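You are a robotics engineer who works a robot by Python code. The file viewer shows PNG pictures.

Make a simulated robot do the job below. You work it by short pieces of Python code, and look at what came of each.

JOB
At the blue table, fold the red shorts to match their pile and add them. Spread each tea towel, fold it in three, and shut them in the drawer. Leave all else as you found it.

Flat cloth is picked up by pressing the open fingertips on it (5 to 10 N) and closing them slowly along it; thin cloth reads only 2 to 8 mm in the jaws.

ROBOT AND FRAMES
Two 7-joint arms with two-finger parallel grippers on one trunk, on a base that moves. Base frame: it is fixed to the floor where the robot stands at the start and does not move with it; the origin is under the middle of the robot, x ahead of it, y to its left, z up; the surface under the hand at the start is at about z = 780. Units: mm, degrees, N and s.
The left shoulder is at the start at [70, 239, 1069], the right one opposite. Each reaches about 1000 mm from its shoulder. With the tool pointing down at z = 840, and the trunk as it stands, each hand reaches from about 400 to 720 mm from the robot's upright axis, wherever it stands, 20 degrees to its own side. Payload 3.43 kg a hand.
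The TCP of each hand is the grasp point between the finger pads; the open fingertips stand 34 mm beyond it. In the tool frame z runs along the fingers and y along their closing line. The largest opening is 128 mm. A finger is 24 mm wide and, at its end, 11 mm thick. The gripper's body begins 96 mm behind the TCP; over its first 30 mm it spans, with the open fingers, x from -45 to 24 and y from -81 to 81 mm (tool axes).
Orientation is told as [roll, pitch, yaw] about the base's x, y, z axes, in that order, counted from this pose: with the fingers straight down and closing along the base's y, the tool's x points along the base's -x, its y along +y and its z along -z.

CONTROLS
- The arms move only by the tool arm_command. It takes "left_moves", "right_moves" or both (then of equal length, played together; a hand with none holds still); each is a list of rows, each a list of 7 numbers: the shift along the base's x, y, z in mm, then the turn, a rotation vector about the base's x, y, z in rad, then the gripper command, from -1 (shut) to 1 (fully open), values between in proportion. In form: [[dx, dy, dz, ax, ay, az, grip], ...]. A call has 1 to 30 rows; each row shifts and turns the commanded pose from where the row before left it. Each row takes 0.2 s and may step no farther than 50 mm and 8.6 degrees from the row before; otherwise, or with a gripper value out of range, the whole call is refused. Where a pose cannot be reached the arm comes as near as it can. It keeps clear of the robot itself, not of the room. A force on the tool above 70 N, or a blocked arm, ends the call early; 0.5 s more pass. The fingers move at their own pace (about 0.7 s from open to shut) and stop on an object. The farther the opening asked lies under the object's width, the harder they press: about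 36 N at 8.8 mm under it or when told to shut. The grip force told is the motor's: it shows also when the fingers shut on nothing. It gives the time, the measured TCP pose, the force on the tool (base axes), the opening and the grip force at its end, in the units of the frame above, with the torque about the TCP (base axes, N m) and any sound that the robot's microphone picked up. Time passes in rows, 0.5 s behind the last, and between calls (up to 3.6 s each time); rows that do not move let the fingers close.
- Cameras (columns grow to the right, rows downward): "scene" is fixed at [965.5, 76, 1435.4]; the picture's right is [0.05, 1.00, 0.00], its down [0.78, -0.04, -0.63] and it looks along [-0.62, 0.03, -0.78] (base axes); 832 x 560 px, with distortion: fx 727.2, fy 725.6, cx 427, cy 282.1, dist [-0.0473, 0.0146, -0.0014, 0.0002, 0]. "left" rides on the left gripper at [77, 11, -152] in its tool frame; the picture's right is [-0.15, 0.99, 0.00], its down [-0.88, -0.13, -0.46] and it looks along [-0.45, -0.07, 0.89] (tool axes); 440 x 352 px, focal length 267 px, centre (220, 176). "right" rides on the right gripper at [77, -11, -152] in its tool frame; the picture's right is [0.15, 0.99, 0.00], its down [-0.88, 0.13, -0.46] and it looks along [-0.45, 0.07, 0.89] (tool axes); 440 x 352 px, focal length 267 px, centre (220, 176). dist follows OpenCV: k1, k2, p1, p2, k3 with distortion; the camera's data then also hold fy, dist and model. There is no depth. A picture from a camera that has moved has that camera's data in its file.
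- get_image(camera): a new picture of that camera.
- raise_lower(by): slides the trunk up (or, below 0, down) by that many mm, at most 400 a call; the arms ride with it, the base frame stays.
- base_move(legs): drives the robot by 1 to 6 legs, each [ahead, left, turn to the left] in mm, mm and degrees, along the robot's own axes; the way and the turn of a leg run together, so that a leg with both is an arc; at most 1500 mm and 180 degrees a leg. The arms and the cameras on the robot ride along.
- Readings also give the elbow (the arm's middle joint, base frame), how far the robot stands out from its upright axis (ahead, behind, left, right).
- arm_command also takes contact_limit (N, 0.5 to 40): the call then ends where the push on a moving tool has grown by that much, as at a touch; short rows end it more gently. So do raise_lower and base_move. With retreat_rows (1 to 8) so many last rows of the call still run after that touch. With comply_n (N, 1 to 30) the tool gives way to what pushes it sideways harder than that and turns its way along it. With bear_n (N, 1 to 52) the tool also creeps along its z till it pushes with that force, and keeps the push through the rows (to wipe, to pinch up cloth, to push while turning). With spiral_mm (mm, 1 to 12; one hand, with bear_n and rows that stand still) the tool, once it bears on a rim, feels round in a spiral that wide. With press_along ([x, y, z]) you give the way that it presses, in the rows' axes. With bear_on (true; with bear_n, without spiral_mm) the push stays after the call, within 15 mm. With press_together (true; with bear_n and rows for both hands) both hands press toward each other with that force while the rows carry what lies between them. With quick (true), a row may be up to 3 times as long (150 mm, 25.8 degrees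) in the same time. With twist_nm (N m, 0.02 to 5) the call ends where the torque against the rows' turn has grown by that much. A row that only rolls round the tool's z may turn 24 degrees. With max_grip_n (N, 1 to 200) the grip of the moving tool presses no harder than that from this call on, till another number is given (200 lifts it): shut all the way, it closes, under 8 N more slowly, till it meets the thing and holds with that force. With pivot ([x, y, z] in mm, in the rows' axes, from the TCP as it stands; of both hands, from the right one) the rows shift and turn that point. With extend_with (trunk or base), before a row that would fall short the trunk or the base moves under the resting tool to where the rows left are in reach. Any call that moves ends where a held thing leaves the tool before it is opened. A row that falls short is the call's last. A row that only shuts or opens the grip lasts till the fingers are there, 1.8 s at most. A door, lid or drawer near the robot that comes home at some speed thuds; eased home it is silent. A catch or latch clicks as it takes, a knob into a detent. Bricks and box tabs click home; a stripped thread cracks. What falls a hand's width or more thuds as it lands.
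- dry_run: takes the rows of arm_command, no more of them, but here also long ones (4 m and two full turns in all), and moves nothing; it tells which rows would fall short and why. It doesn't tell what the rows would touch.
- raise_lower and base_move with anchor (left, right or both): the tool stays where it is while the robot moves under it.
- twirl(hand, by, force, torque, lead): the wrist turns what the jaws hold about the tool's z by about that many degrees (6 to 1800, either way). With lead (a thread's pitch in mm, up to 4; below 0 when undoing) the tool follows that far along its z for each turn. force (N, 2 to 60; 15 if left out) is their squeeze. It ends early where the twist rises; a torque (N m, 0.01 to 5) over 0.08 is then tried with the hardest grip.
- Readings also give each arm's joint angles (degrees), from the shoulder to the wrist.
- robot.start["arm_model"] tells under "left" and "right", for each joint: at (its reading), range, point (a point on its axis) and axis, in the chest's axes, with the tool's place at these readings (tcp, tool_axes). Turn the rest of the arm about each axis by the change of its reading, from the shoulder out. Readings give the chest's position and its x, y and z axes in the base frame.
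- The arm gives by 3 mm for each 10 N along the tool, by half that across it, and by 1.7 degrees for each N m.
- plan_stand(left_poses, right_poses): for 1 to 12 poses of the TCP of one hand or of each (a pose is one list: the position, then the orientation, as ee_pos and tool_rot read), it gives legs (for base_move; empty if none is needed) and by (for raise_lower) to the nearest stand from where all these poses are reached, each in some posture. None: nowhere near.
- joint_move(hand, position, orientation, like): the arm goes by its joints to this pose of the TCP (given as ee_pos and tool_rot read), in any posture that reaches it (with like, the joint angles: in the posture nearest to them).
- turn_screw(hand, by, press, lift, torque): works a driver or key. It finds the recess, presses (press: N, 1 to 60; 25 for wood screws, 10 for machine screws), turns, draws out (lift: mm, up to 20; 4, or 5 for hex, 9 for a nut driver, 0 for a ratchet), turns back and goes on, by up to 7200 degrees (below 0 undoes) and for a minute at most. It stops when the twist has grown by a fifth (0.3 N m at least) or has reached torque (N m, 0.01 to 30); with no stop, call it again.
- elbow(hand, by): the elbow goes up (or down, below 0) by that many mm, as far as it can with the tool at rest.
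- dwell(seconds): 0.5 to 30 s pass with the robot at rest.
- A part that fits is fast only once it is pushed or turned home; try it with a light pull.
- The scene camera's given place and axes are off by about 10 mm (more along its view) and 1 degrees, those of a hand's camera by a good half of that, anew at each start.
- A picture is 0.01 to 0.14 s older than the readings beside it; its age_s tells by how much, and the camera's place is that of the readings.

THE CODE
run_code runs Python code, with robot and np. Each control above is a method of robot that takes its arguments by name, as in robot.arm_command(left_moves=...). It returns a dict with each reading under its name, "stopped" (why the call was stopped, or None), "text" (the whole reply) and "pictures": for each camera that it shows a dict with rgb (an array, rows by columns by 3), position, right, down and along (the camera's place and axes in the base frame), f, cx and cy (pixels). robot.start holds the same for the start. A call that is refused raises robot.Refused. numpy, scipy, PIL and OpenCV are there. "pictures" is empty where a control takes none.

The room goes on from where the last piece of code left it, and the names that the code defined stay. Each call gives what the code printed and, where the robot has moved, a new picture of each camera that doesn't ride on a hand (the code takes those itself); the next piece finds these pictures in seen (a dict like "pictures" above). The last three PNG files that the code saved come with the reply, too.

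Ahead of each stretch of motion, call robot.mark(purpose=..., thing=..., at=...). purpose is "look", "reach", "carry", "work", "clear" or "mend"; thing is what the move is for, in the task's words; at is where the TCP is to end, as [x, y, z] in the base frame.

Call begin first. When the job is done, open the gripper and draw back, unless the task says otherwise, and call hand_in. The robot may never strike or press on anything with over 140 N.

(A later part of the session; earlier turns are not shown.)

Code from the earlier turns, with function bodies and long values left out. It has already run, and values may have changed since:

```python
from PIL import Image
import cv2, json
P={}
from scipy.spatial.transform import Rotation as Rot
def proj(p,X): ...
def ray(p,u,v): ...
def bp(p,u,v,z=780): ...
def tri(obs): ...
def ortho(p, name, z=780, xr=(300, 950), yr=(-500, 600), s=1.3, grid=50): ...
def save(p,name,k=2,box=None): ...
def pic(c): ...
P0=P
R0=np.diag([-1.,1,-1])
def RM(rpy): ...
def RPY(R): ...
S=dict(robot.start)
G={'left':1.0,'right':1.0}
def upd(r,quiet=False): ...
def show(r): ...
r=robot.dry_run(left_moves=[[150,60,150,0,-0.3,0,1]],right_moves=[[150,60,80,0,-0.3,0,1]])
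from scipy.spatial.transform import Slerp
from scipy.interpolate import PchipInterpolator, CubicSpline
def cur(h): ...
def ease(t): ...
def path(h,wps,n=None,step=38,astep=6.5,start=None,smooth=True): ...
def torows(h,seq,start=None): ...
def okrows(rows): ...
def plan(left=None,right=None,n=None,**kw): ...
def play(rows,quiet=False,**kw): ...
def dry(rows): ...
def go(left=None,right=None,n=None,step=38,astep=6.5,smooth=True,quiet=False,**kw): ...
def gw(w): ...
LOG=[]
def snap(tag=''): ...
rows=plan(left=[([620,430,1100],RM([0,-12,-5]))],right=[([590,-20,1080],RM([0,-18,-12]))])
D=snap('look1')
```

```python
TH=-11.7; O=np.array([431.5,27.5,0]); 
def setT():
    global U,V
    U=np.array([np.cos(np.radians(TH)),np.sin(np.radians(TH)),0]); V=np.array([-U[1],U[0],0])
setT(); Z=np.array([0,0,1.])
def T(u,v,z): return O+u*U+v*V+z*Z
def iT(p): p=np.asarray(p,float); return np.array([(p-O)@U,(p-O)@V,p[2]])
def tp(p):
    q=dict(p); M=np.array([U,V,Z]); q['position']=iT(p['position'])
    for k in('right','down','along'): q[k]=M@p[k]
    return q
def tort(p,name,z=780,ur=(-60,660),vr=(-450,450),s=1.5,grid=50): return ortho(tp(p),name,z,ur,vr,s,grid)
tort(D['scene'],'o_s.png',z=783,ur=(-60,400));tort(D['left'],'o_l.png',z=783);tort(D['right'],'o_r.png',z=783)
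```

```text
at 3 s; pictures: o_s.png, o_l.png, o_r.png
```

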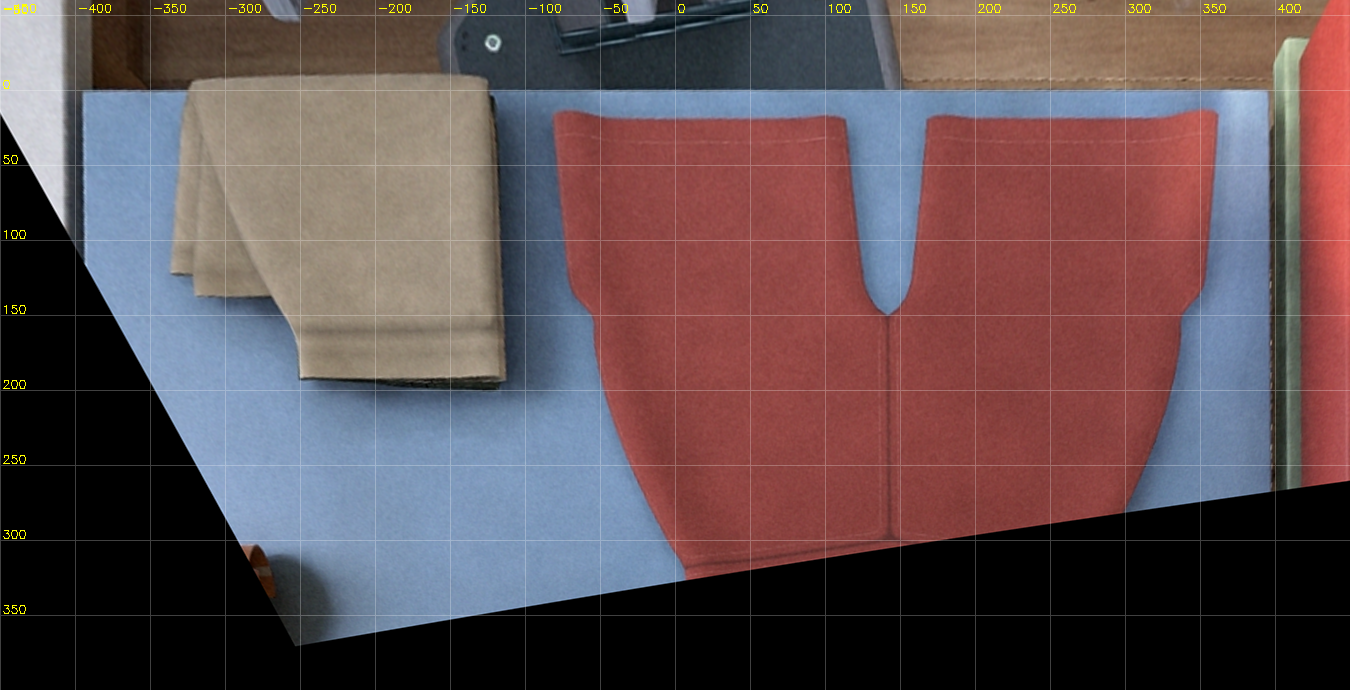

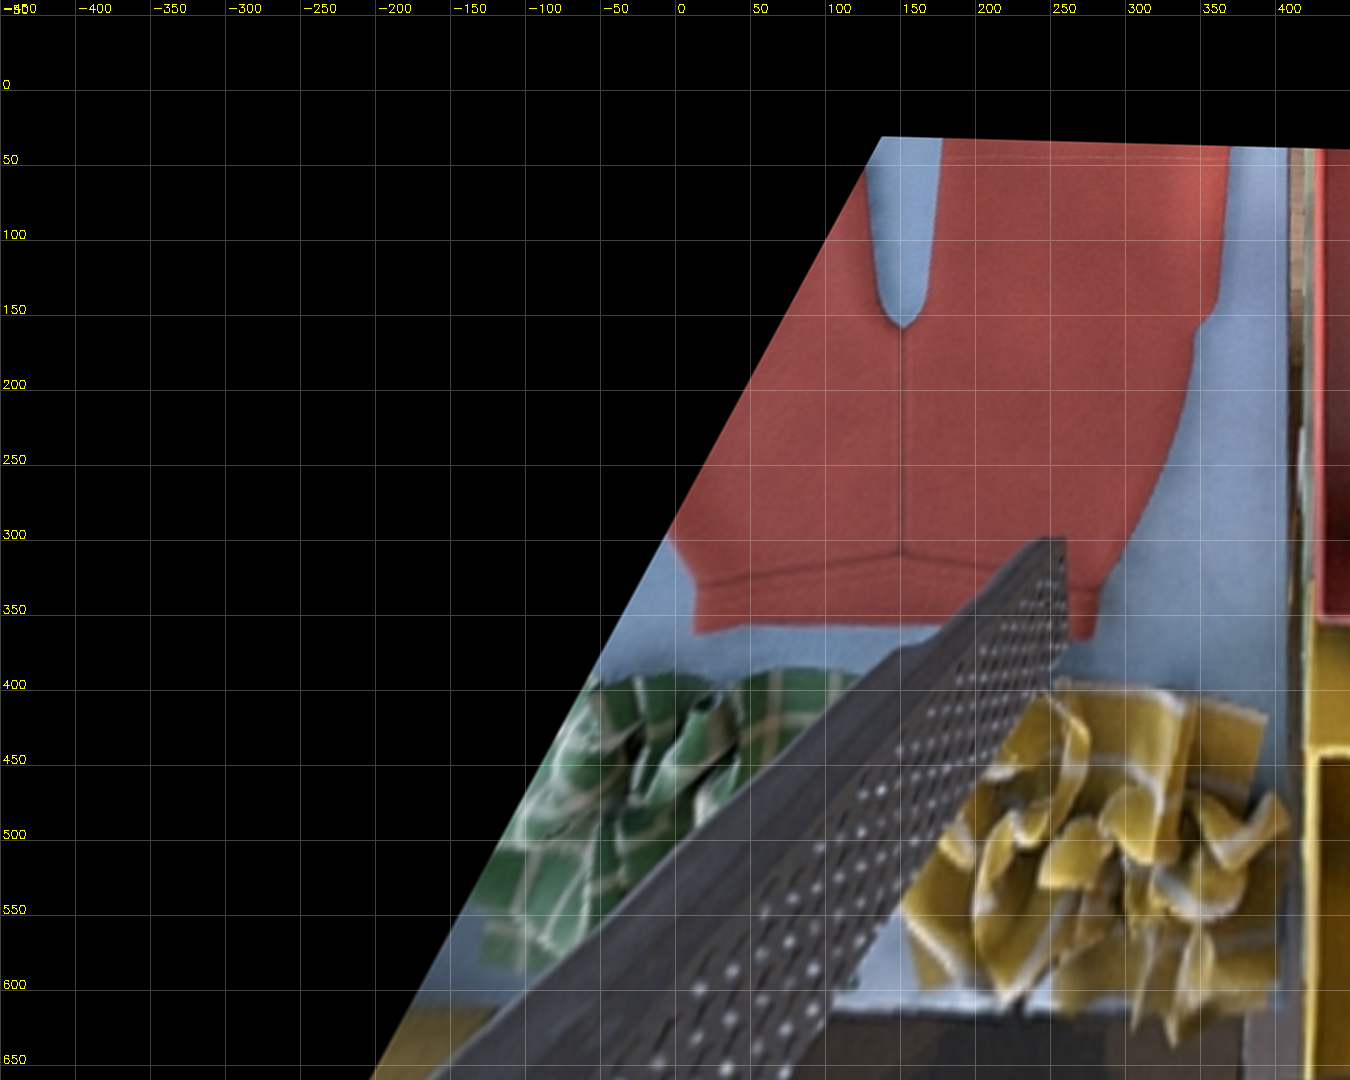

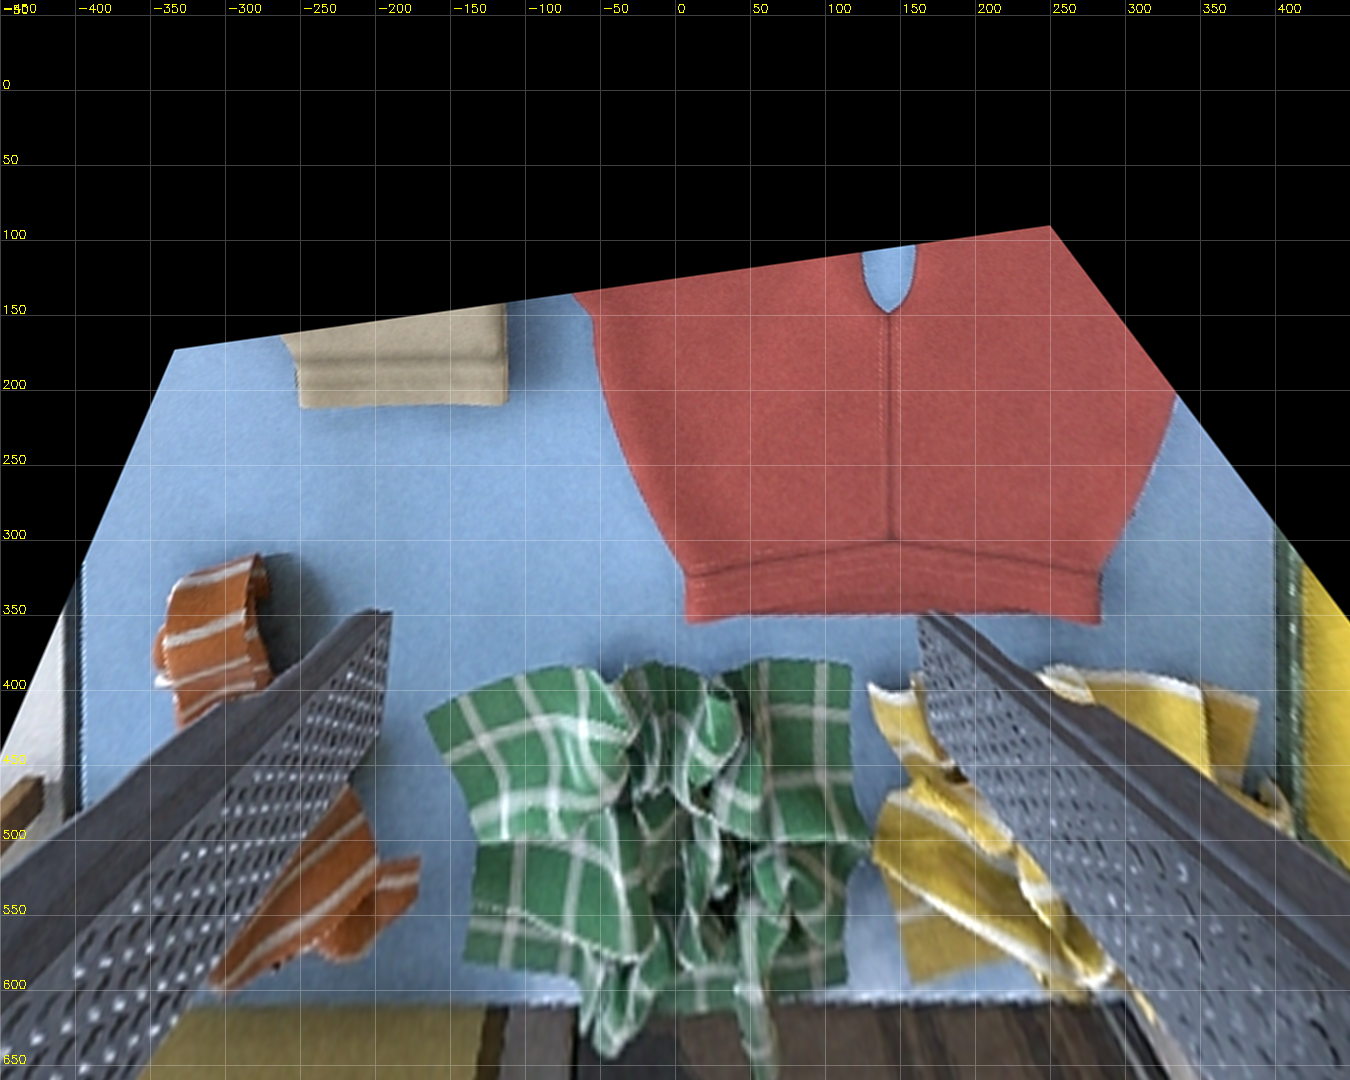

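```python
def crop(p,c,r=16,k=10,marks=()):
    x0,y0=int(round(c[0]))-r,int(round(c[1]))-r
    im=np.array(Image.fromarray(p['rgb']).crop((x0,y0,x0+2*r,y0+2*r)).resize((2*r*k,2*r*k),Image.BICUBIC))
    for x in range(x0,x0+2*r):
        if x%5==0:
            c_=int((x-x0+.5)*k); cv2.line(im,(c_,0),(c_,8),(255,255,0),1)
            if x%10==0: cv2.putText(im,str(x),(c_-12,20),0,0.4,(255,255,0),1)
    for y in range(y0,y0+2*r):
        if y%5==0:
            c_=int((y-y0+.5)*k); cv2.line(im,(0,c_),(8,c_),(255,255,0),1)
            if y%10==0: cv2.putText(im,str(y),(10,c_+4),0,0.4,(255,255,0),1)
    for m in marks:
        if np.all(np.isfinite(m)): cv2.drawMarker(im,(int((m[0]-x0+.5)*k),int((m[1]-y0+.5)*k)),(0,255,0),cv2.MARKER_CROSS,8,1)
    return im
def sheet(ims,name,cols=4):
    while len(ims)%cols: ims.append(np.zeros_like(ims[0]))
    Image.fromarray(np.vstack([np.hstack(ims[i:i+cols]) for i in range(0,len(ims),cols)])).save(name)
def tipc(pose,sy):
    (p,R),w=pose
    return np.array([p+R@[x,sy*(w/2+t),34] for x in(-12,12) for t in(0,11)])
ims=[]
for Dk,h,sy in[(P0,'left',-1),(P0,'left',1),(P0,'right',-1),(P0,'right',1),(D,'right',-1),(D,'right',1),(D,'left',-1)]:
    m=proj(Dk['scene'],tipc(Dk['pose'][h],sy)); ims.append(crop(Dk['scene'],m.mean(0)+[-4,0],r=20,k=8,marks=m))
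sheet(ims,'a.png')
ims=[]
for h in('left','right'):
  for sy in(-1,1):
    m=proj(D[h],tipc(D['pose'][h],sy)); ims.append(crop(D[h],m.mean(0),r=24,k=8,marks=m))
sheet(ims,'b.png')
```

```text
at 3 s; pictures: a.png, b.png
```

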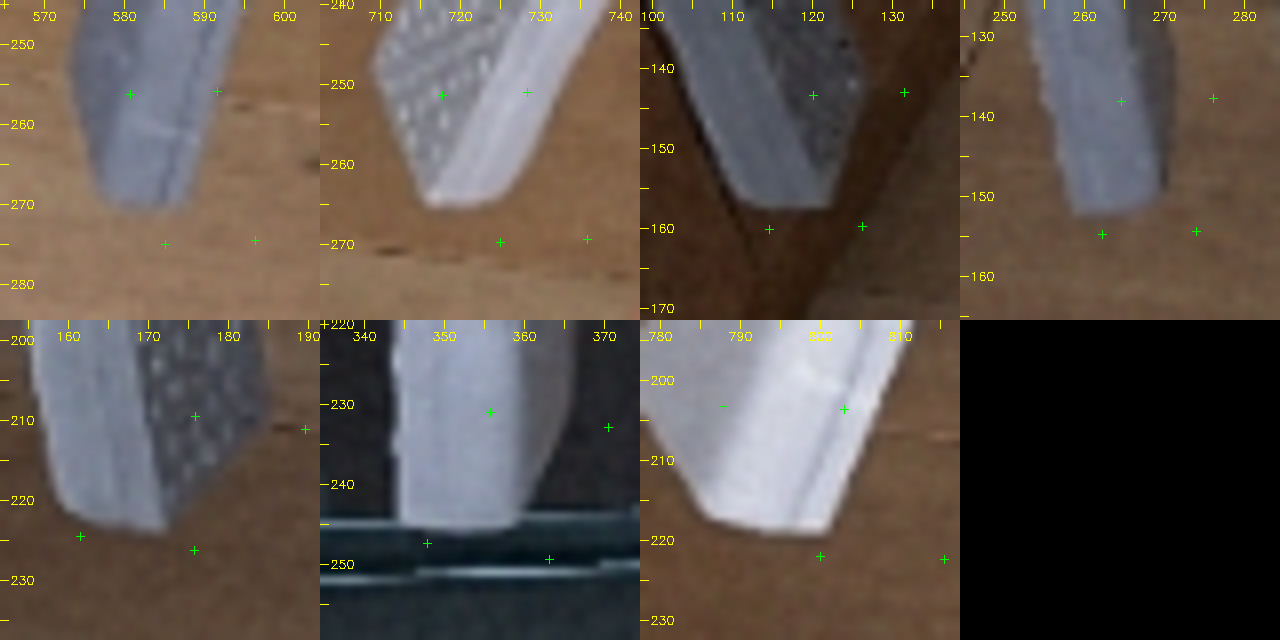

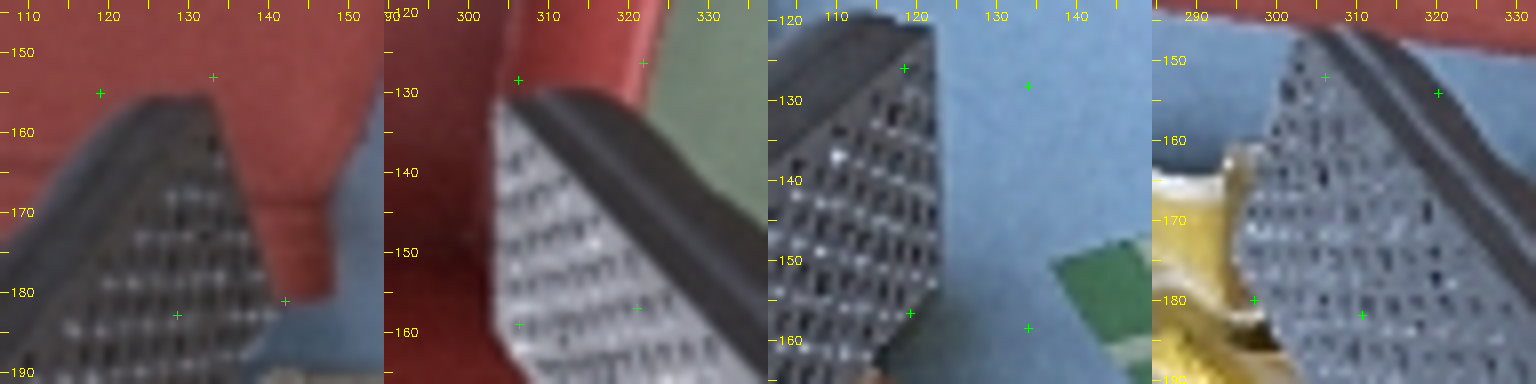

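```python
LM={'crotch':T(150,142,783),'seam':T(299,143,783),'notchL':T(150,337,783),'notchR':T(150,-55,783),'wR':T(355,7,783),'hemIR':T(19,114,785),'hemIL':T(19,167,785),'tL':T(0,396,780),'tR':T(0,-395,780),'bw1':T(200,-250,805),'bw2':T(200,-113,805)}
ims=[]
for nm,X in LM.items():
  for k,Dk in(('0',P0),('1',D)):
    for c in('scene','left','right'):
        if c=='scene' and k=='1': continue
        m=proj(Dk[c],X); H,W=Dk[c]['rgb'].shape[:2]
        if np.all(np.isfinite(m)) and 0<m[0]<W and 0<m[1]<H and (c=='scene' or m[1]<250):
            im=crop(Dk[c],m,r=14,k=8,marks=[m]); cv2.putText(im,nm+' '+c+k,(30,215),0,0.55,(0,255,255),2); ims.append(im)
sheet(ims,'a.png',7)
```

```text
at 3 s; pictures: a.png
```

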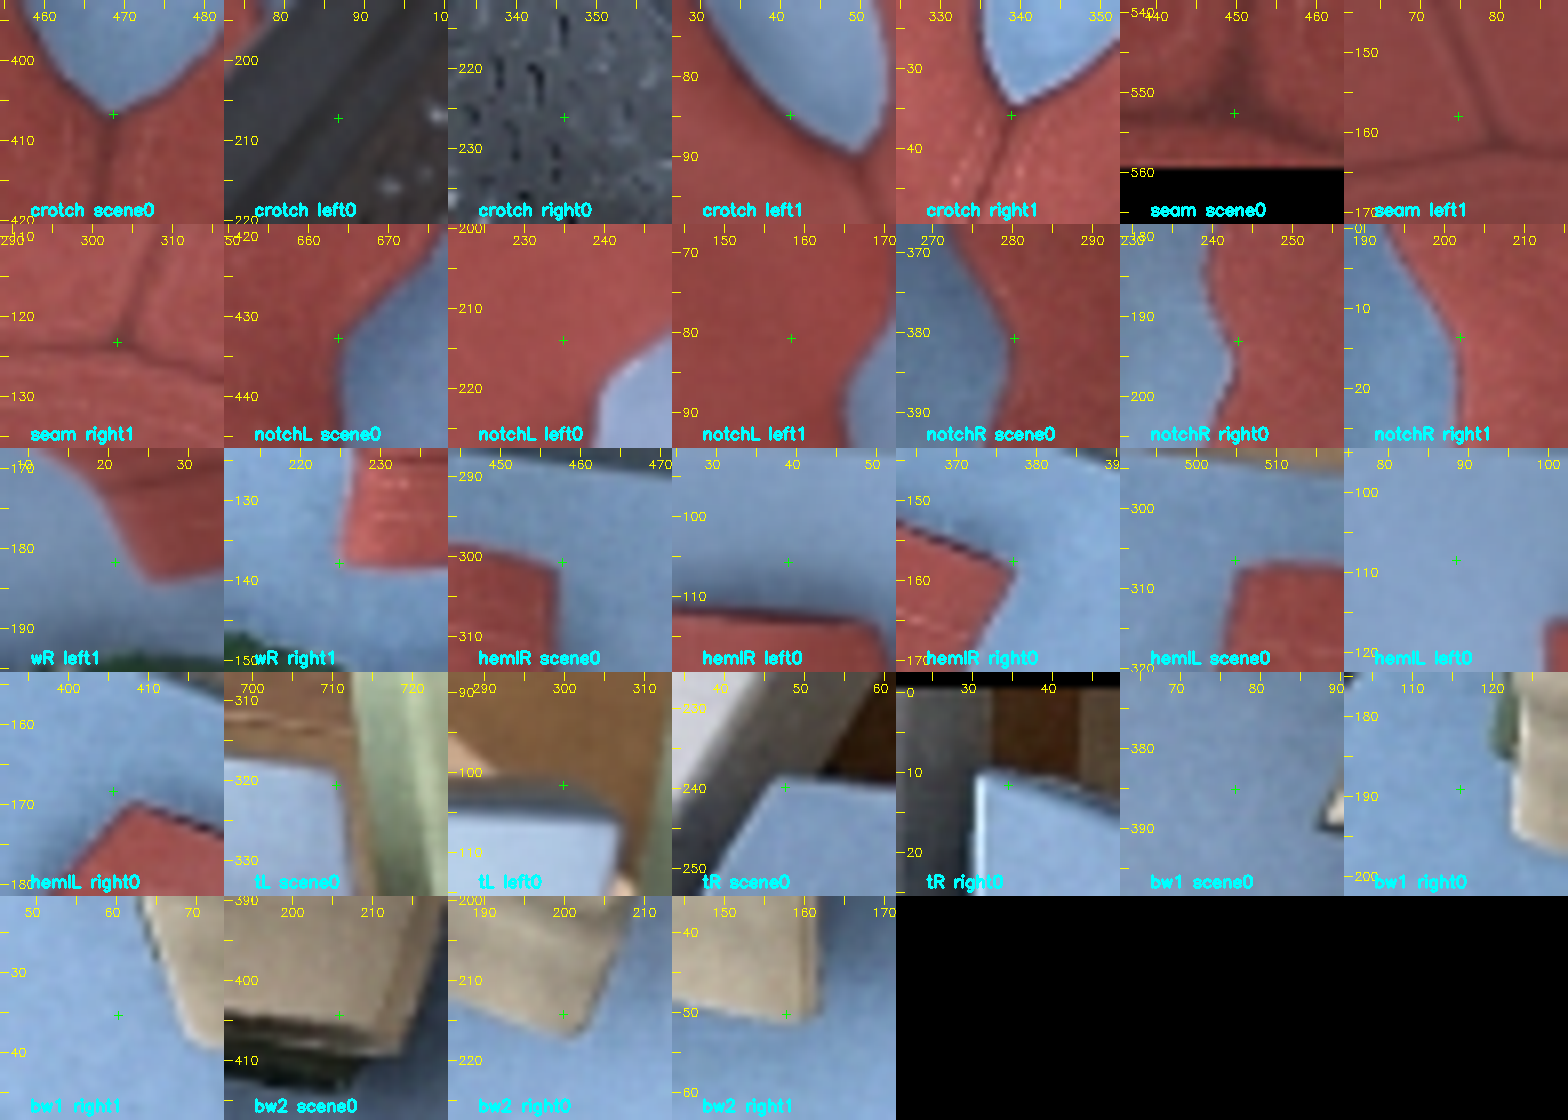

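```python
from scipy.optimize import least_squares
CAL={c:np.zeros(6) for c in('scene','left','right')}
def cal(p,c,x=None):
    x=CAL[c] if x is None else x
    M=np.array([p['right'],p['down'],p['along']]).T
    u_,s_,vt=np.linalg.svd(M); M=u_@vt
    q=dict(p); q['position']=p['position']+M@x[:3]; M2=M@Rot.from_rotvec(np.radians(x[3:])).as_matrix()
    q['right'],q['down'],q['along']=M2.T; return q
def tip(Dk,h,sy,x): (p,R),w=Dk['pose'][h]; return p+R@[x,sy*w/2,34]
D1=D
KN=[(P0,'scene',tip(P0,'left',-1,-12),(587.3,270.3)),(P0,'scene',tip(P0,'left',1,-12),(715.7,265.3)),(P0,'scene',tip(P0,'left',1,12),(708.8,247.5)),
(P0,'scene',tip(P0,'right',-1,-12),(122,157)),(P0,'scene',tip(P0,'right',-1,12),(127,140.5)),(P0,'scene',tip(P0,'right',1,-12),(258.5,152.3)),
(D1,'scene',tip(D1,'right',-1,-12),(172.3,223.8)),(D1,'scene',tip(D1,'right',-1,12),(185.3,209.5)),(D1,'scene',tip(D1,'right',1,-12),(344.3,245)),(D1,'scene',tip(D1,'left',-1,-12),(801,219)),
(D1,'left',tip(D1,'left',-1,12),(133,155.5)),(D1,'left',tip(D1,'left',-1,-12),(141.3,183.5)),(D1,'left',tip(D1,'left',1,12),(303.5,130.3)),(D1,'left',tip(D1,'left',1,-12),(303.2,160)),
(D1,'right',tip(D1,'right',-1,12),(122.3,121)),(D1,'right',tip(D1,'right',-1,-12),(123,152.5)),(D1,'right',tip(D1,'right',1,12),(303,146)),(D1,'right',tip(D1,'right',1,-12),(294.3,174.5))]
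OB={'crotch':[(P0,'scene',(468.5,407)),(D1,'left',(49,90)),(D1,'right',(339,35))],
'seam':[(P0,'scene',(450.3,553)),(D1,'left',(79.5,162)),(D1,'right',(304,124))],
'notchL':[(P0,'scene',(664,433.5)),(P0,'left',(240,218)),(D1,'left',(165.5,86))],
'notchR':[(P0,'scene',(280,382)),(P0,'right',(242.5,195)),(D1,'right',(201.5,14.5))],
'wR':[(D1,'left',(25.5,184.5)),(D1,'right',(224.7,138.3))],
'hemIR':[(P0,'scene',(457.3,301.3)),(P0,'left',(50,113)),(P0,'right',(377.5,158.5))],
'hemIL':[(P0,'scene',(505.3,309)),(P0,'left',(99.7,116)),(P0,'right',(407.7,169.5))],
'tL':[(P0,'scene',(710.5,318.5)),(P0,'left',(306.7,106))],
'tR':[(P0,'scene',(46.5,238.7)),(P0,'right',(30.7,10))],
'bw1':[(P0,'scene',(88,389.3)),(P0,'right',(123,195)),(D1,'right',(69.5,38.5))],
'bw2':[(P0,'scene',(210.5,406)),(P0,'right',(201.5,217.3)),(D1,'right',(160,51.5))]}
names=list(OB)
def res(x,verbose=False):
    C={c:x[6*i:6*i+6] for i,c in enumerate(('scene','left','right'))}; out=[]
    for Dk,c,X,uv in KN: out+=list((proj(cal(Dk[c],c,C[c]),X)-uv)/1.0)
    for i,n in enumerate(names):
        X=x[18+3*i:21+3*i]
        for Dk,c,uv in OB[n]: out+=list((proj(cal(Dk[c],c,C[c]),X)-uv)/0.7)
    out+=list(C['scene']/[8,8,14,1,1,1])+list(C['left']/[4,4,7,.6,.6,.6])+list(C['right']/[4,4,7,.6,.6,.6])
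    return np.array(out)
x0=np.r_[np.zeros(18),np.concatenate([LM[n] for n in names])]
sol=least_squares(res,x0); print(np.round(sol.fun,1))
for i,c in enumerate(('scene','left','right')): CAL[c]=sol.x[6*i:6*i+6]; print(c,np.round(CAL[c],2))
for i,n in enumerate(names): print(n,np.round(iT(sol.x[18+3*i:21+3*i]),1))
```

```text
[ 1.  -0.2 -0.7 -0.2 -0.8 -0.6  0.2  0.2  0.3 -0.1 -1.  -0.2  0.3  0.2
  0.9 -0.6 -1.4 -0.3  1.4  0.4 -0.  -0.4  0.5 -1.  -0.6  0.6  0.1  0.8
  0.8 -0.   0.8  0.4 -0.7 -0.6 -0.7  0.3 -0.4  0.5 -0.5 -0.1  0.9 -0.
 -0.1 -0.3  0.7  0.2 -0.3  0.1 -0.2  0.2  0.9  0.1 -0.8 -0.1 -0.2  0.2
  0.3  0.5 -0.1 -0.5  0.   0.2  0.  -0.2 -0.1  0.8 -0.4 -0.2  0.7 -0.
  0.3 -0.5  0.2 -0.  -0.7  0.2 -0.2  0.   0.2  0.  -0.1 -0.   0.1 -0.
  0.9  0.2 -0.5 -0.  -0.8  0.4 -0.2  0.1  0.1  0.3  0.1 -0.3  0.  -0.3
 -0.6 -0.5  0.5  0.1  0.4 -0.  -0.5  0.5 -0.2  0.   1.4  1.2  1.1  0.4
 -0.2  0.4]
scene [ 0.14 -2.14 -7.92 -0.51  0.46  0.13]
left [ 1.77 -0.03 -3.34  0.31 -0.12  0.01]
right [ 5.44  4.81  7.45  0.23 -0.1   0.24]
crotch [155.4 148.7 780.9]
seam [305.5 149.4 782.8]
notchL [156.  346.5 780.4]
notchR [156.3 -49.3 782. ]
wR [359.7  12.  782.7]
hemIR [ 24.3 121.2 782.3]
hemIL [ 25.  176.1 781.5]
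tL [  1.9 406.8 778.2]
tR [   2.2 -390.5  778.7]
bw1 [ 207.  -231.2  804.7]
bw2 [ 205.7 -103.   804.6]
at 3 s; pictures: none, as the robot has not moved
```

```python
O=T(2,8,0); print(O)
def C(Dk,c): return cal(Dk[c],c)
def tbp(Dk,c,u,v,z=781): return np.round(iT(bp(C(Dk,c),u,v,z)),1)
def ttri(obs):
    X,e=tri([(C(Dk,c),u,v) for Dk,c,u,v in obs]); return np.round(iT(X),1),e
def tproj(Dk,c,u,v,z): return proj(C(Dk,c),T(u,v,z))
tort(C(D1,'scene'),'a.png',z=782,ur=(-60,400))
a=tort(C(D1,'scene'),None,z=804,ur=(-40,260),vr=(-400,-60),s=2.2);b=tort(C(P0,'right'),None,z=804,ur=(-40,260),vr=(-400,-60),s=2.2)
Image.fromarray(np.hstack([a,b])).save('b.png')
print('handle',ttri([(P0,'right',347,104),(P0,'left',32,52)]))
print('robot',iT([0,0,0]))
for nm,uv in[('colL',(417,243)),('colR',(307,247)),('chestL',(400,52)),('chestR',(280,52))]:
    print(nm,[np.round(bp(C(P0,'scene'),*uv,z)) for z in(150,200,250,300,700,800,850,900,950)])
print('base front',[np.round(bp(C(P0,'right'),295,25,z)) for z in(30,100,200)],[np.round(bp(C(P0,'right'),235,19,z)) for z in(30,100,200)])
for xx in range(400,900,50):
    print(xx,robot.plan_stand(left_poses=[[xx,239,813,0,0,0]])['text'].replace('\n',' | ')[:200])
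```

```text
[435.08074398  34.92820789   0.        ]
handle (array([-32.2,  61.8, 707.5]), [array([ 0.5, -1. ]), array([0.4, 1.5])])
robot [-418.95799216 -122.43134524    0.        ]
colL [array([-166.,  123.,  150.]), array([-122.,  121.,  200.]), array([-78., 119., 250.]), array([-34., 118., 300.]), array([317., 103., 700.]), array([404.,  99., 800.]), array([448.,  98., 850.]), array([492.,  96., 900.]), array([536.,  94., 950.])]
colR [array([-167., -136.,  150.]), array([-123., -128.,  200.]), array([ -79., -120.,  250.]), array([ -35., -111.,  300.]), array([316., -46., 700.]), array([404., -29., 800.]), array([448., -21., 850.]), array([492., -13., 900.]), array([536.,  -5., 950.])]
chestL [array([-939.,  109.,  150.]), array([-865.,  107.,  200.]), array([-792.,  106.,  250.]), array([-718.,  105.,  300.]), array([-128.,   95.,  700.]), array([ 20.,  92., 800.]), array([ 94.,  91., 850.]), array([168.,  90., 900.]), array([241.,  88., 950.])]
chestR [array([-959., -255.,  150.]), array([-885., -242.,  200.]), array([-810., -229.,  250.]), array([-735., -217.,  300.]), array([-139., -114.,  700.]), array([ 10., -89., 800.]), array([ 85., -76., 850.]), array([159., -63., 900.]), array([234., -50., 950.])]
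base front [array([263., 144.,  30.]), array([269., 127., 100.]), array([277., 104., 200.])] [array([276., -79.,  30.]), array([281., -81., 100.]), array([288., -85., 200.])]
400 legs: [] | by: 0.0
450 legs: [] | by: 0.0
500 legs: [] | by: 0.0
550 legs: [] | by: 0.0
600 legs: [] | by: 0.0
650 legs: [] | by: 0.0
700 legs: [[75.0, 0.0, 0.0]] | by: 0.0
750 legs: [[75.0, 0.0, 0.0]] | by: 0.0
800 legs: [[150.0, 0.0, 0.0]] | by: 0.0
850 legs: [[225.0, 0.0, 0.0]] | by: 0.0
at 3 s; pictures: scene, a.png, b.png
```

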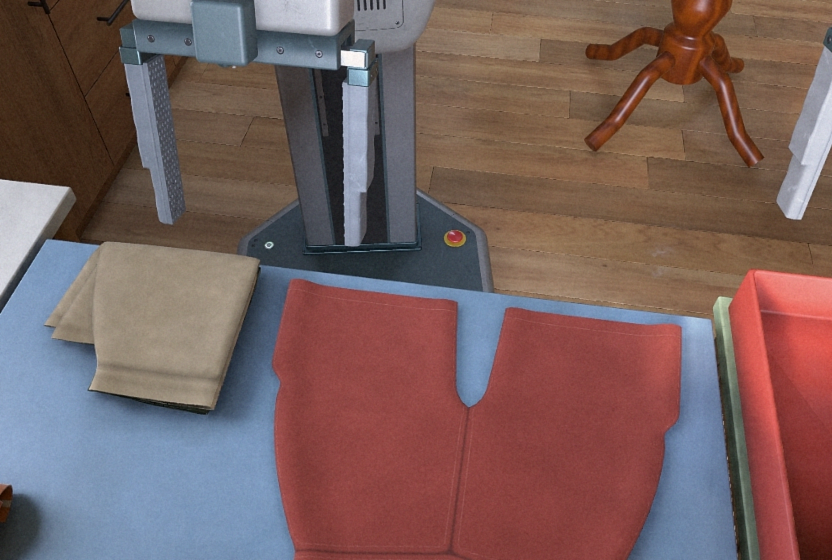

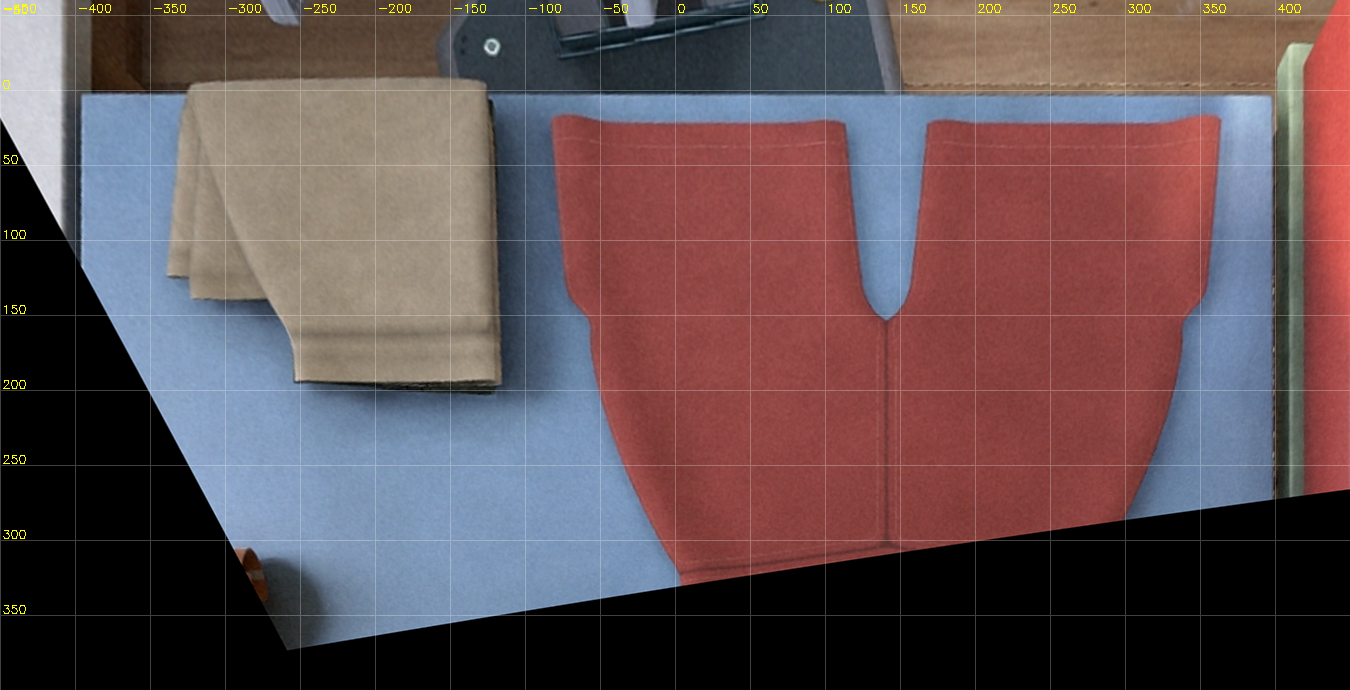

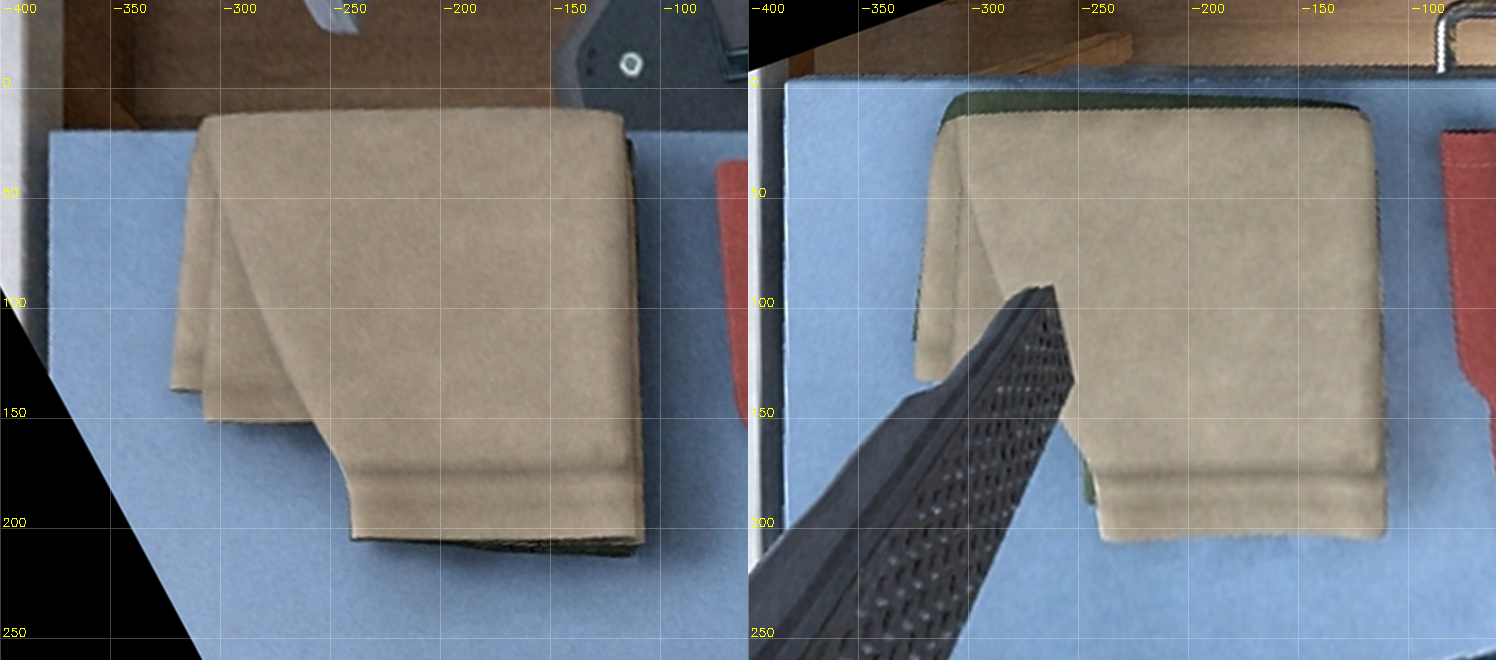

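```python
a=tort(C(P0,'right'),None,z=0,ur=(-250,350),vr=(-700,700),s=0.9,grid=100);b=tort(C(P0,'left'),None,z=0,ur=(-250,350),vr=(-700,700),s=0.9,grid=100)
Image.fromarray(np.vstack([a,b])).save('a.png')
save(P0['right'],'b.png',4,(20,0,440,190)); save(P0['left'],'c.png',4,(0,0,400,140))
```

```text
at 3 s; pictures: a.png, b.png, c.png
```

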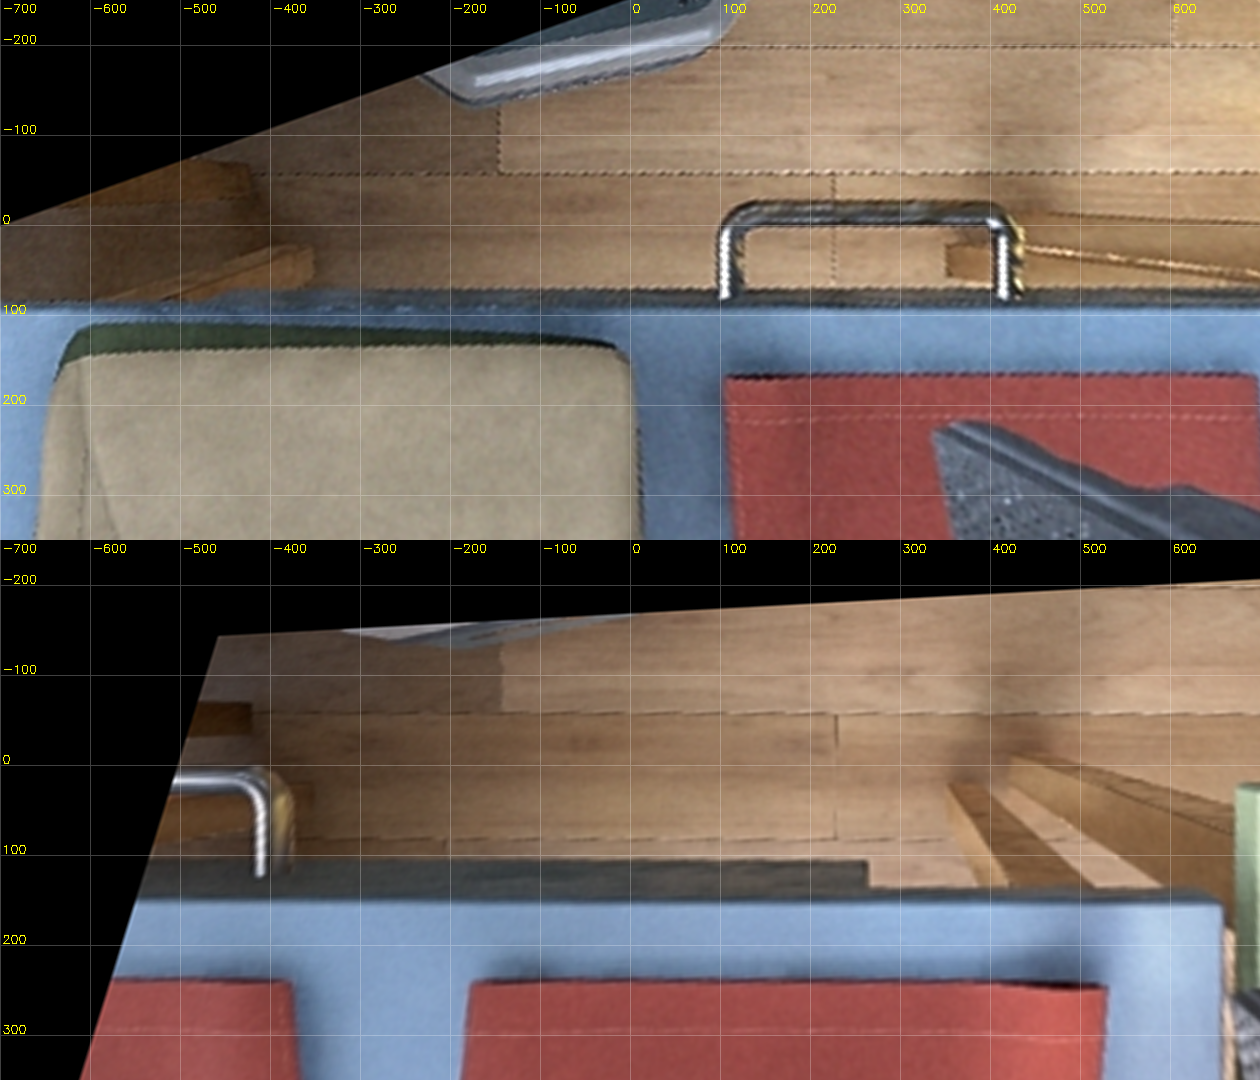

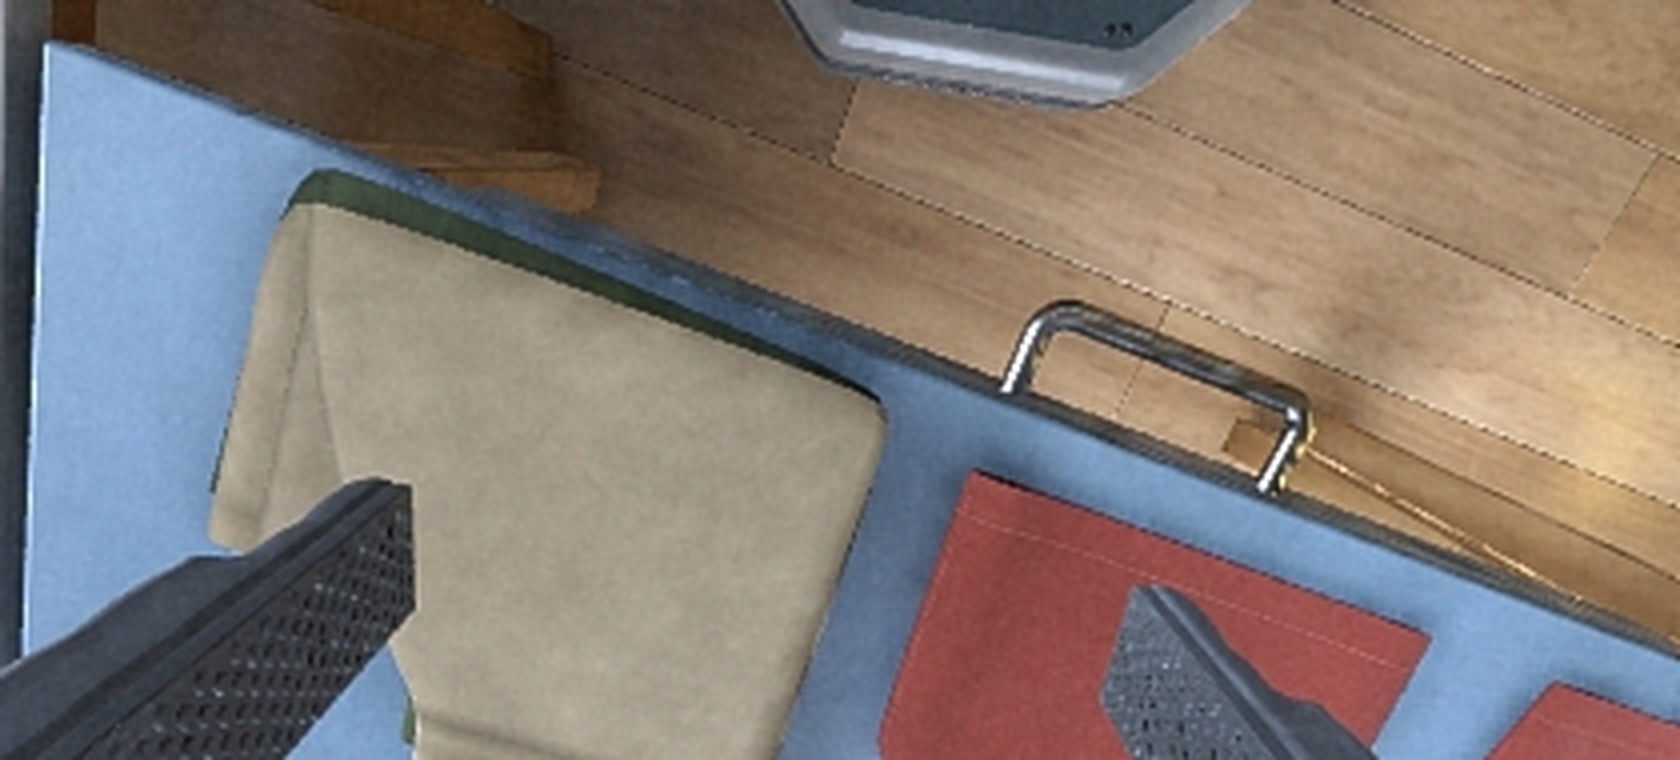

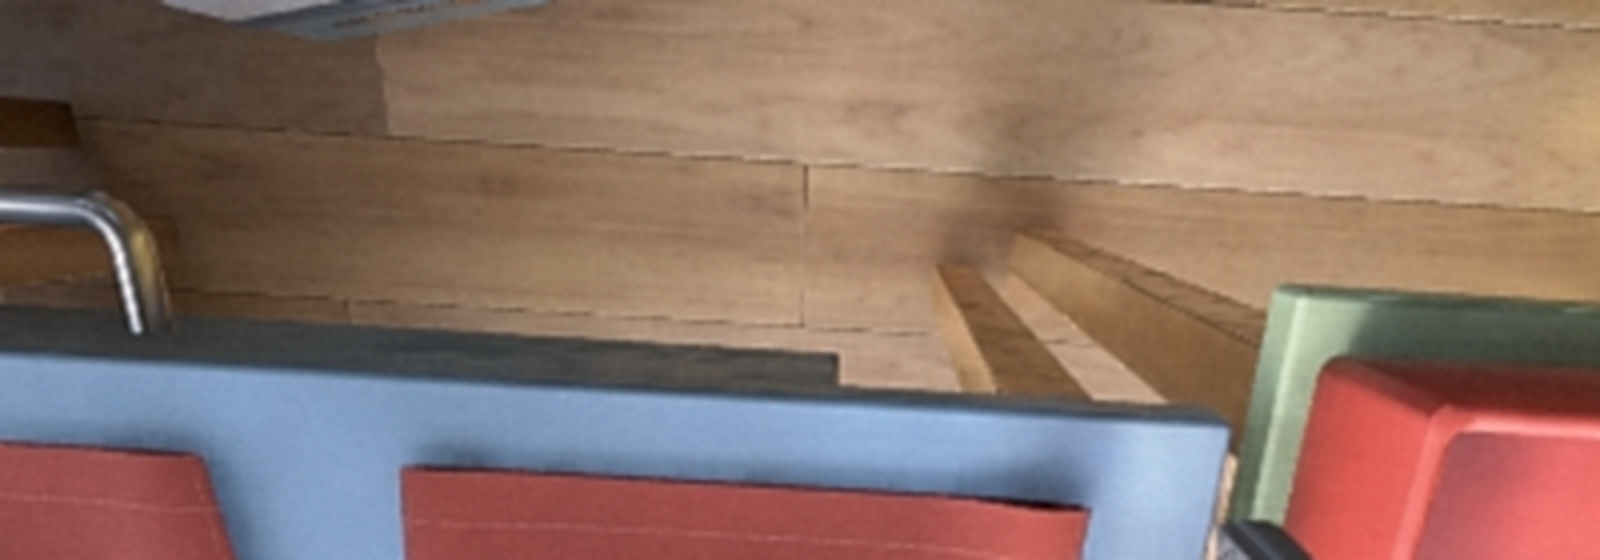

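```python
AM=robot.start['arm_model']
def fk(h,q):
    m=AM[h]; R=np.eye(3); t=np.zeros(3); pts=[]
    for i in range(7):
        a=np.array(m['axis'][i]);a=a/np.linalg.norm(a);p=np.array(m['point'][i]); pts.append(R@p+t)
        Ri=Rot.from_rotvec(a*np.radians(q[i]-m['at'][i])).as_matrix()
        t=t+R@(p-Ri@p); R=R@Ri
    return R@np.array(m['tcp'])+t, R@np.array(m['tool_axes']).T, np.array(pts)
for h in('left','right'):
    p,R,pts=fk(h,S[h+'_joint angles']); print(p@np.array(S['chest axes'])+S['chest position'],S[h+'_ee_pos'])
    for q4 in(2,20,40,60):
        q=list(AM[h]['at']);q[3]=q4; pts=fk(h,q)[2]; print(q4,np.linalg.norm(pts[5]-pts[1]))
for xx in (650,700,750,800,850):
    p,R=cur('left'); r=robot.dry_run(left_moves=[[*(np.array([xx,239,815])-p),*Rot.from_matrix(RM([0,0,0])@R.T).as_rotvec(),1]]); print(xx,r['text'])
for xx in (250,300,350,400):
    p,R=cur('left'); r=robot.dry_run(left_moves=[[*(np.array([xx,239,815])-p),*Rot.from_matrix(RM([0,0,0])@R.T).as_rotvec(),1]]); print(xx,r['text'])
print(S['chest position'],S['robot x, y, heading'])
```

```text
[ 615.67797493  428.91435232 1103.64200583] [619.8, 429.8, 1100.6]
2 766.0099319302782
20 764.8732985892128
40 741.8587889761893
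60 696.6734068687205
[ 585.63967729  -21.81013154 1083.40962584] [589.5, -20.7, 1080.5]
2 766.0533175407631
20 764.9153537637851
40 741.898711025566
60 696.7106278761589
650 every row is in reach
700 every row is in reach
750 every row is in reach
800 every row is in reach
850 left hand would fall short: row 1 (row 1: the arm is stretched; short by 16.0 mm and 1.0 degrees; no clear posture reaches the last pose from here; it does with the base 100.0 mm ahead and 0.0 to the left; it does with the tool turned by [21.0, -21.0, 0.0] degrees about the base axes; with extend_with the robot looks for a place from which the rows are in reach)
250 left hand would fall short: row 1 (row 1: joint 4 at its end (1 is at the shoulder); short by 179.0 mm and 5.0 degrees; the last pose is in reach with the trunk moved by 250.0 mm; with extend_with the robot looks for a place from which the rows are in reach)
300 left hand would fall short: row 1 (row 1: joint 4 at its end (1 is at the shoulder); short by 126.0 mm and 4.0 degrees; the last pose is in reach with the trunk moved by 200.0 mm; with extend_with the robot looks for a place from which the rows are in reach)
350 left hand would fall short: row 1 (row 1: joint 4 at its end (1 is at the shoulder); short by 60.0 mm and 1.0 degrees; the last pose is in reach with the trunk moved by 150.0 mm; with extend_with the robot looks for a place from which the rows are in reach)
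400 every row is in reach
[4.4, 1.5, 1068.6] [-0.6, -4.2, 0.2]
at 3 s; pictures: scene
```

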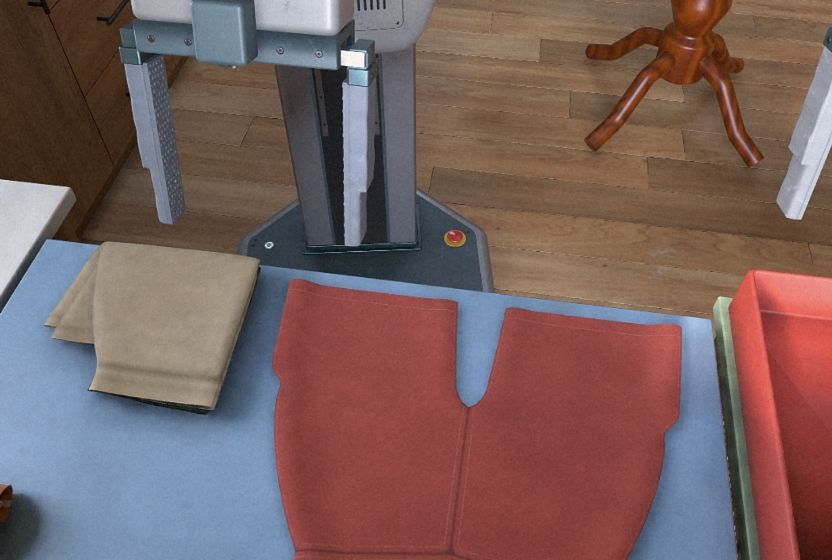

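```python
def TR(yaw=0,pitch=0,roll=0):
    """tool orientation in table axes: yaw about tool axis first, then tilt: pitch>0 points fingers to +u, roll>0 points fingers to +v"""
    M=Rot.from_euler('z',TH,degrees=True)*Rot.from_rotvec(np.radians([roll,-pitch,0]))*Rot.from_euler('z',yaw,degrees=True)
    return M.as_matrix()@R0
def ik(h,P,R,base=None,q0=None):
    if base is None: cp=np.array(S['chest position']); A=np.array(S['chest axes'])
    else: cp=T(base[0],base[1],base[2]); A=Rot.from_euler('z',TH+(base[3] if len(base)>3 else 0),degrees=True).as_matrix().T
    Pc=A@(P-cp); Rc=A@R; rg=np.array(AM[h]['range']); q0=np.array(S[h+'_joint angles'] if q0 is None else q0,float)
    def f(q):
        p,Q,_=fk(h,q); return np.r_[p-Pc,Rot.from_matrix(Q@Rc.T).as_rotvec()*300,(q-q0)*0.01]
    s=least_squares(f,np.clip(q0,rg[:,0]+3.1,rg[:,1]-3.1),bounds=(rg[:,0]+3,rg[:,1]-3))
    pts=fk(h,s.x)[2]@A+cp
    return round(float(np.linalg.norm(s.fun[:6])),1),np.round(s.x).astype(int).tolist(),np.round(iT(pts[3])).astype(int).tolist()
B=(-370,70,1069)
for h,u,v,z,R in [('right',45,335,815,TR()),('right',45,141,1010,TR()),('right',45,-53,825,TR(0,0,30)),('left',335,255,815,TR()),('left',335,141,940,TR()),('left',335,27,825,TR(0,0,30)),
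   ('right',157,-30,820,TR(90)),('right',157,-30,820,TR(-90)),('left',157,110,820,TR(90)),('left',157,110,820,TR(-90)),
   ('right',230,-280,1060,TR(90)),('left',230,-140,1060,TR(-90)),('right',15,-280,850,TR(90)),('left',15,-140,850,TR(-90))]:
    print(h,u,v,z,ik(h,T(u,v,z),R,B))
print('coat stand',tbp(D1,'scene',590,146,0),tbp(D1,'scene',755,163,0),'cabinet',tbp(P0,'scene',80,238,0),tbp(P0,'scene',195,43,0))
print('bin corner',ttri([(P0,'scene',752,270),(P0,'left',360,103)]))
```

```text
right 45 335 815 (0.0, [92, -19, -95, 84, 92, -85, 103], [90, 1, 1079])
right 45 141 1010 (0.0, [109, 7, -82, 110, 112, -93, 104], [99, -191, 1216])
right 45 -53 825 (0.0, [83, 55, -89, 137, 88, -60, 81], [-31, -500, 1036])
left 335 255 815 (0.0, [88, 29, -89, 77, 88, -89, 48], [87, 485, 1057])
left 335 141 940 (0.0, [98, 16, -87, 69, 95, -98, 54], [113, 392, 1129])
left 335 27 825 (0.0, [89, -19, -101, 31, 79, -107, 47], [92, 142, 1060])
right 157 -30 820 (0.0, [92, 30, -95, 113, 90, -86, -7], [82, -359, 1080])
right 157 -30 820 (0.0, [116, 22, -127, 113, 104, -58, 169], [71, -308, 1228])
left 157 110 820 (0.0, [119, 11, -132, 109, 112, -50, 169], [76, 367, 1261])
left 157 110 820 (0.0, [88, 23, -90, 109, 88, -90, -4], [104, 444, 1058])
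right 230 -280 1060 (0.0, [107, 49, -81, 90, 102, -112, -46], [-14, -473, 1164])
left 230 -140 1060 (0.0, [108, -18, -80, 45, 100, -105, -24], [70, 142, 1202])
right 15 -280 850 (0.0, [98, 74, -96, 139, 93, -89, -25], [-154, -573, 1088])
left 15 -140 850 (0.0, [91, -12, -89, 99, 92, -91, 21], [107, 185, 1082])
coat stand [-1195.1   392.4     0. ] [-1197.2   876.5     0. ] cabinet [-618.6 -950.5    0. ] [-1527.1  -954.8     0. ]
bin corner (array([-18.6, 422.4, 846.6]), [array([-1.1,  0.2]), array([1.5, 0.1])])
at 3 s; pictures: none, as the robot has not moved
```

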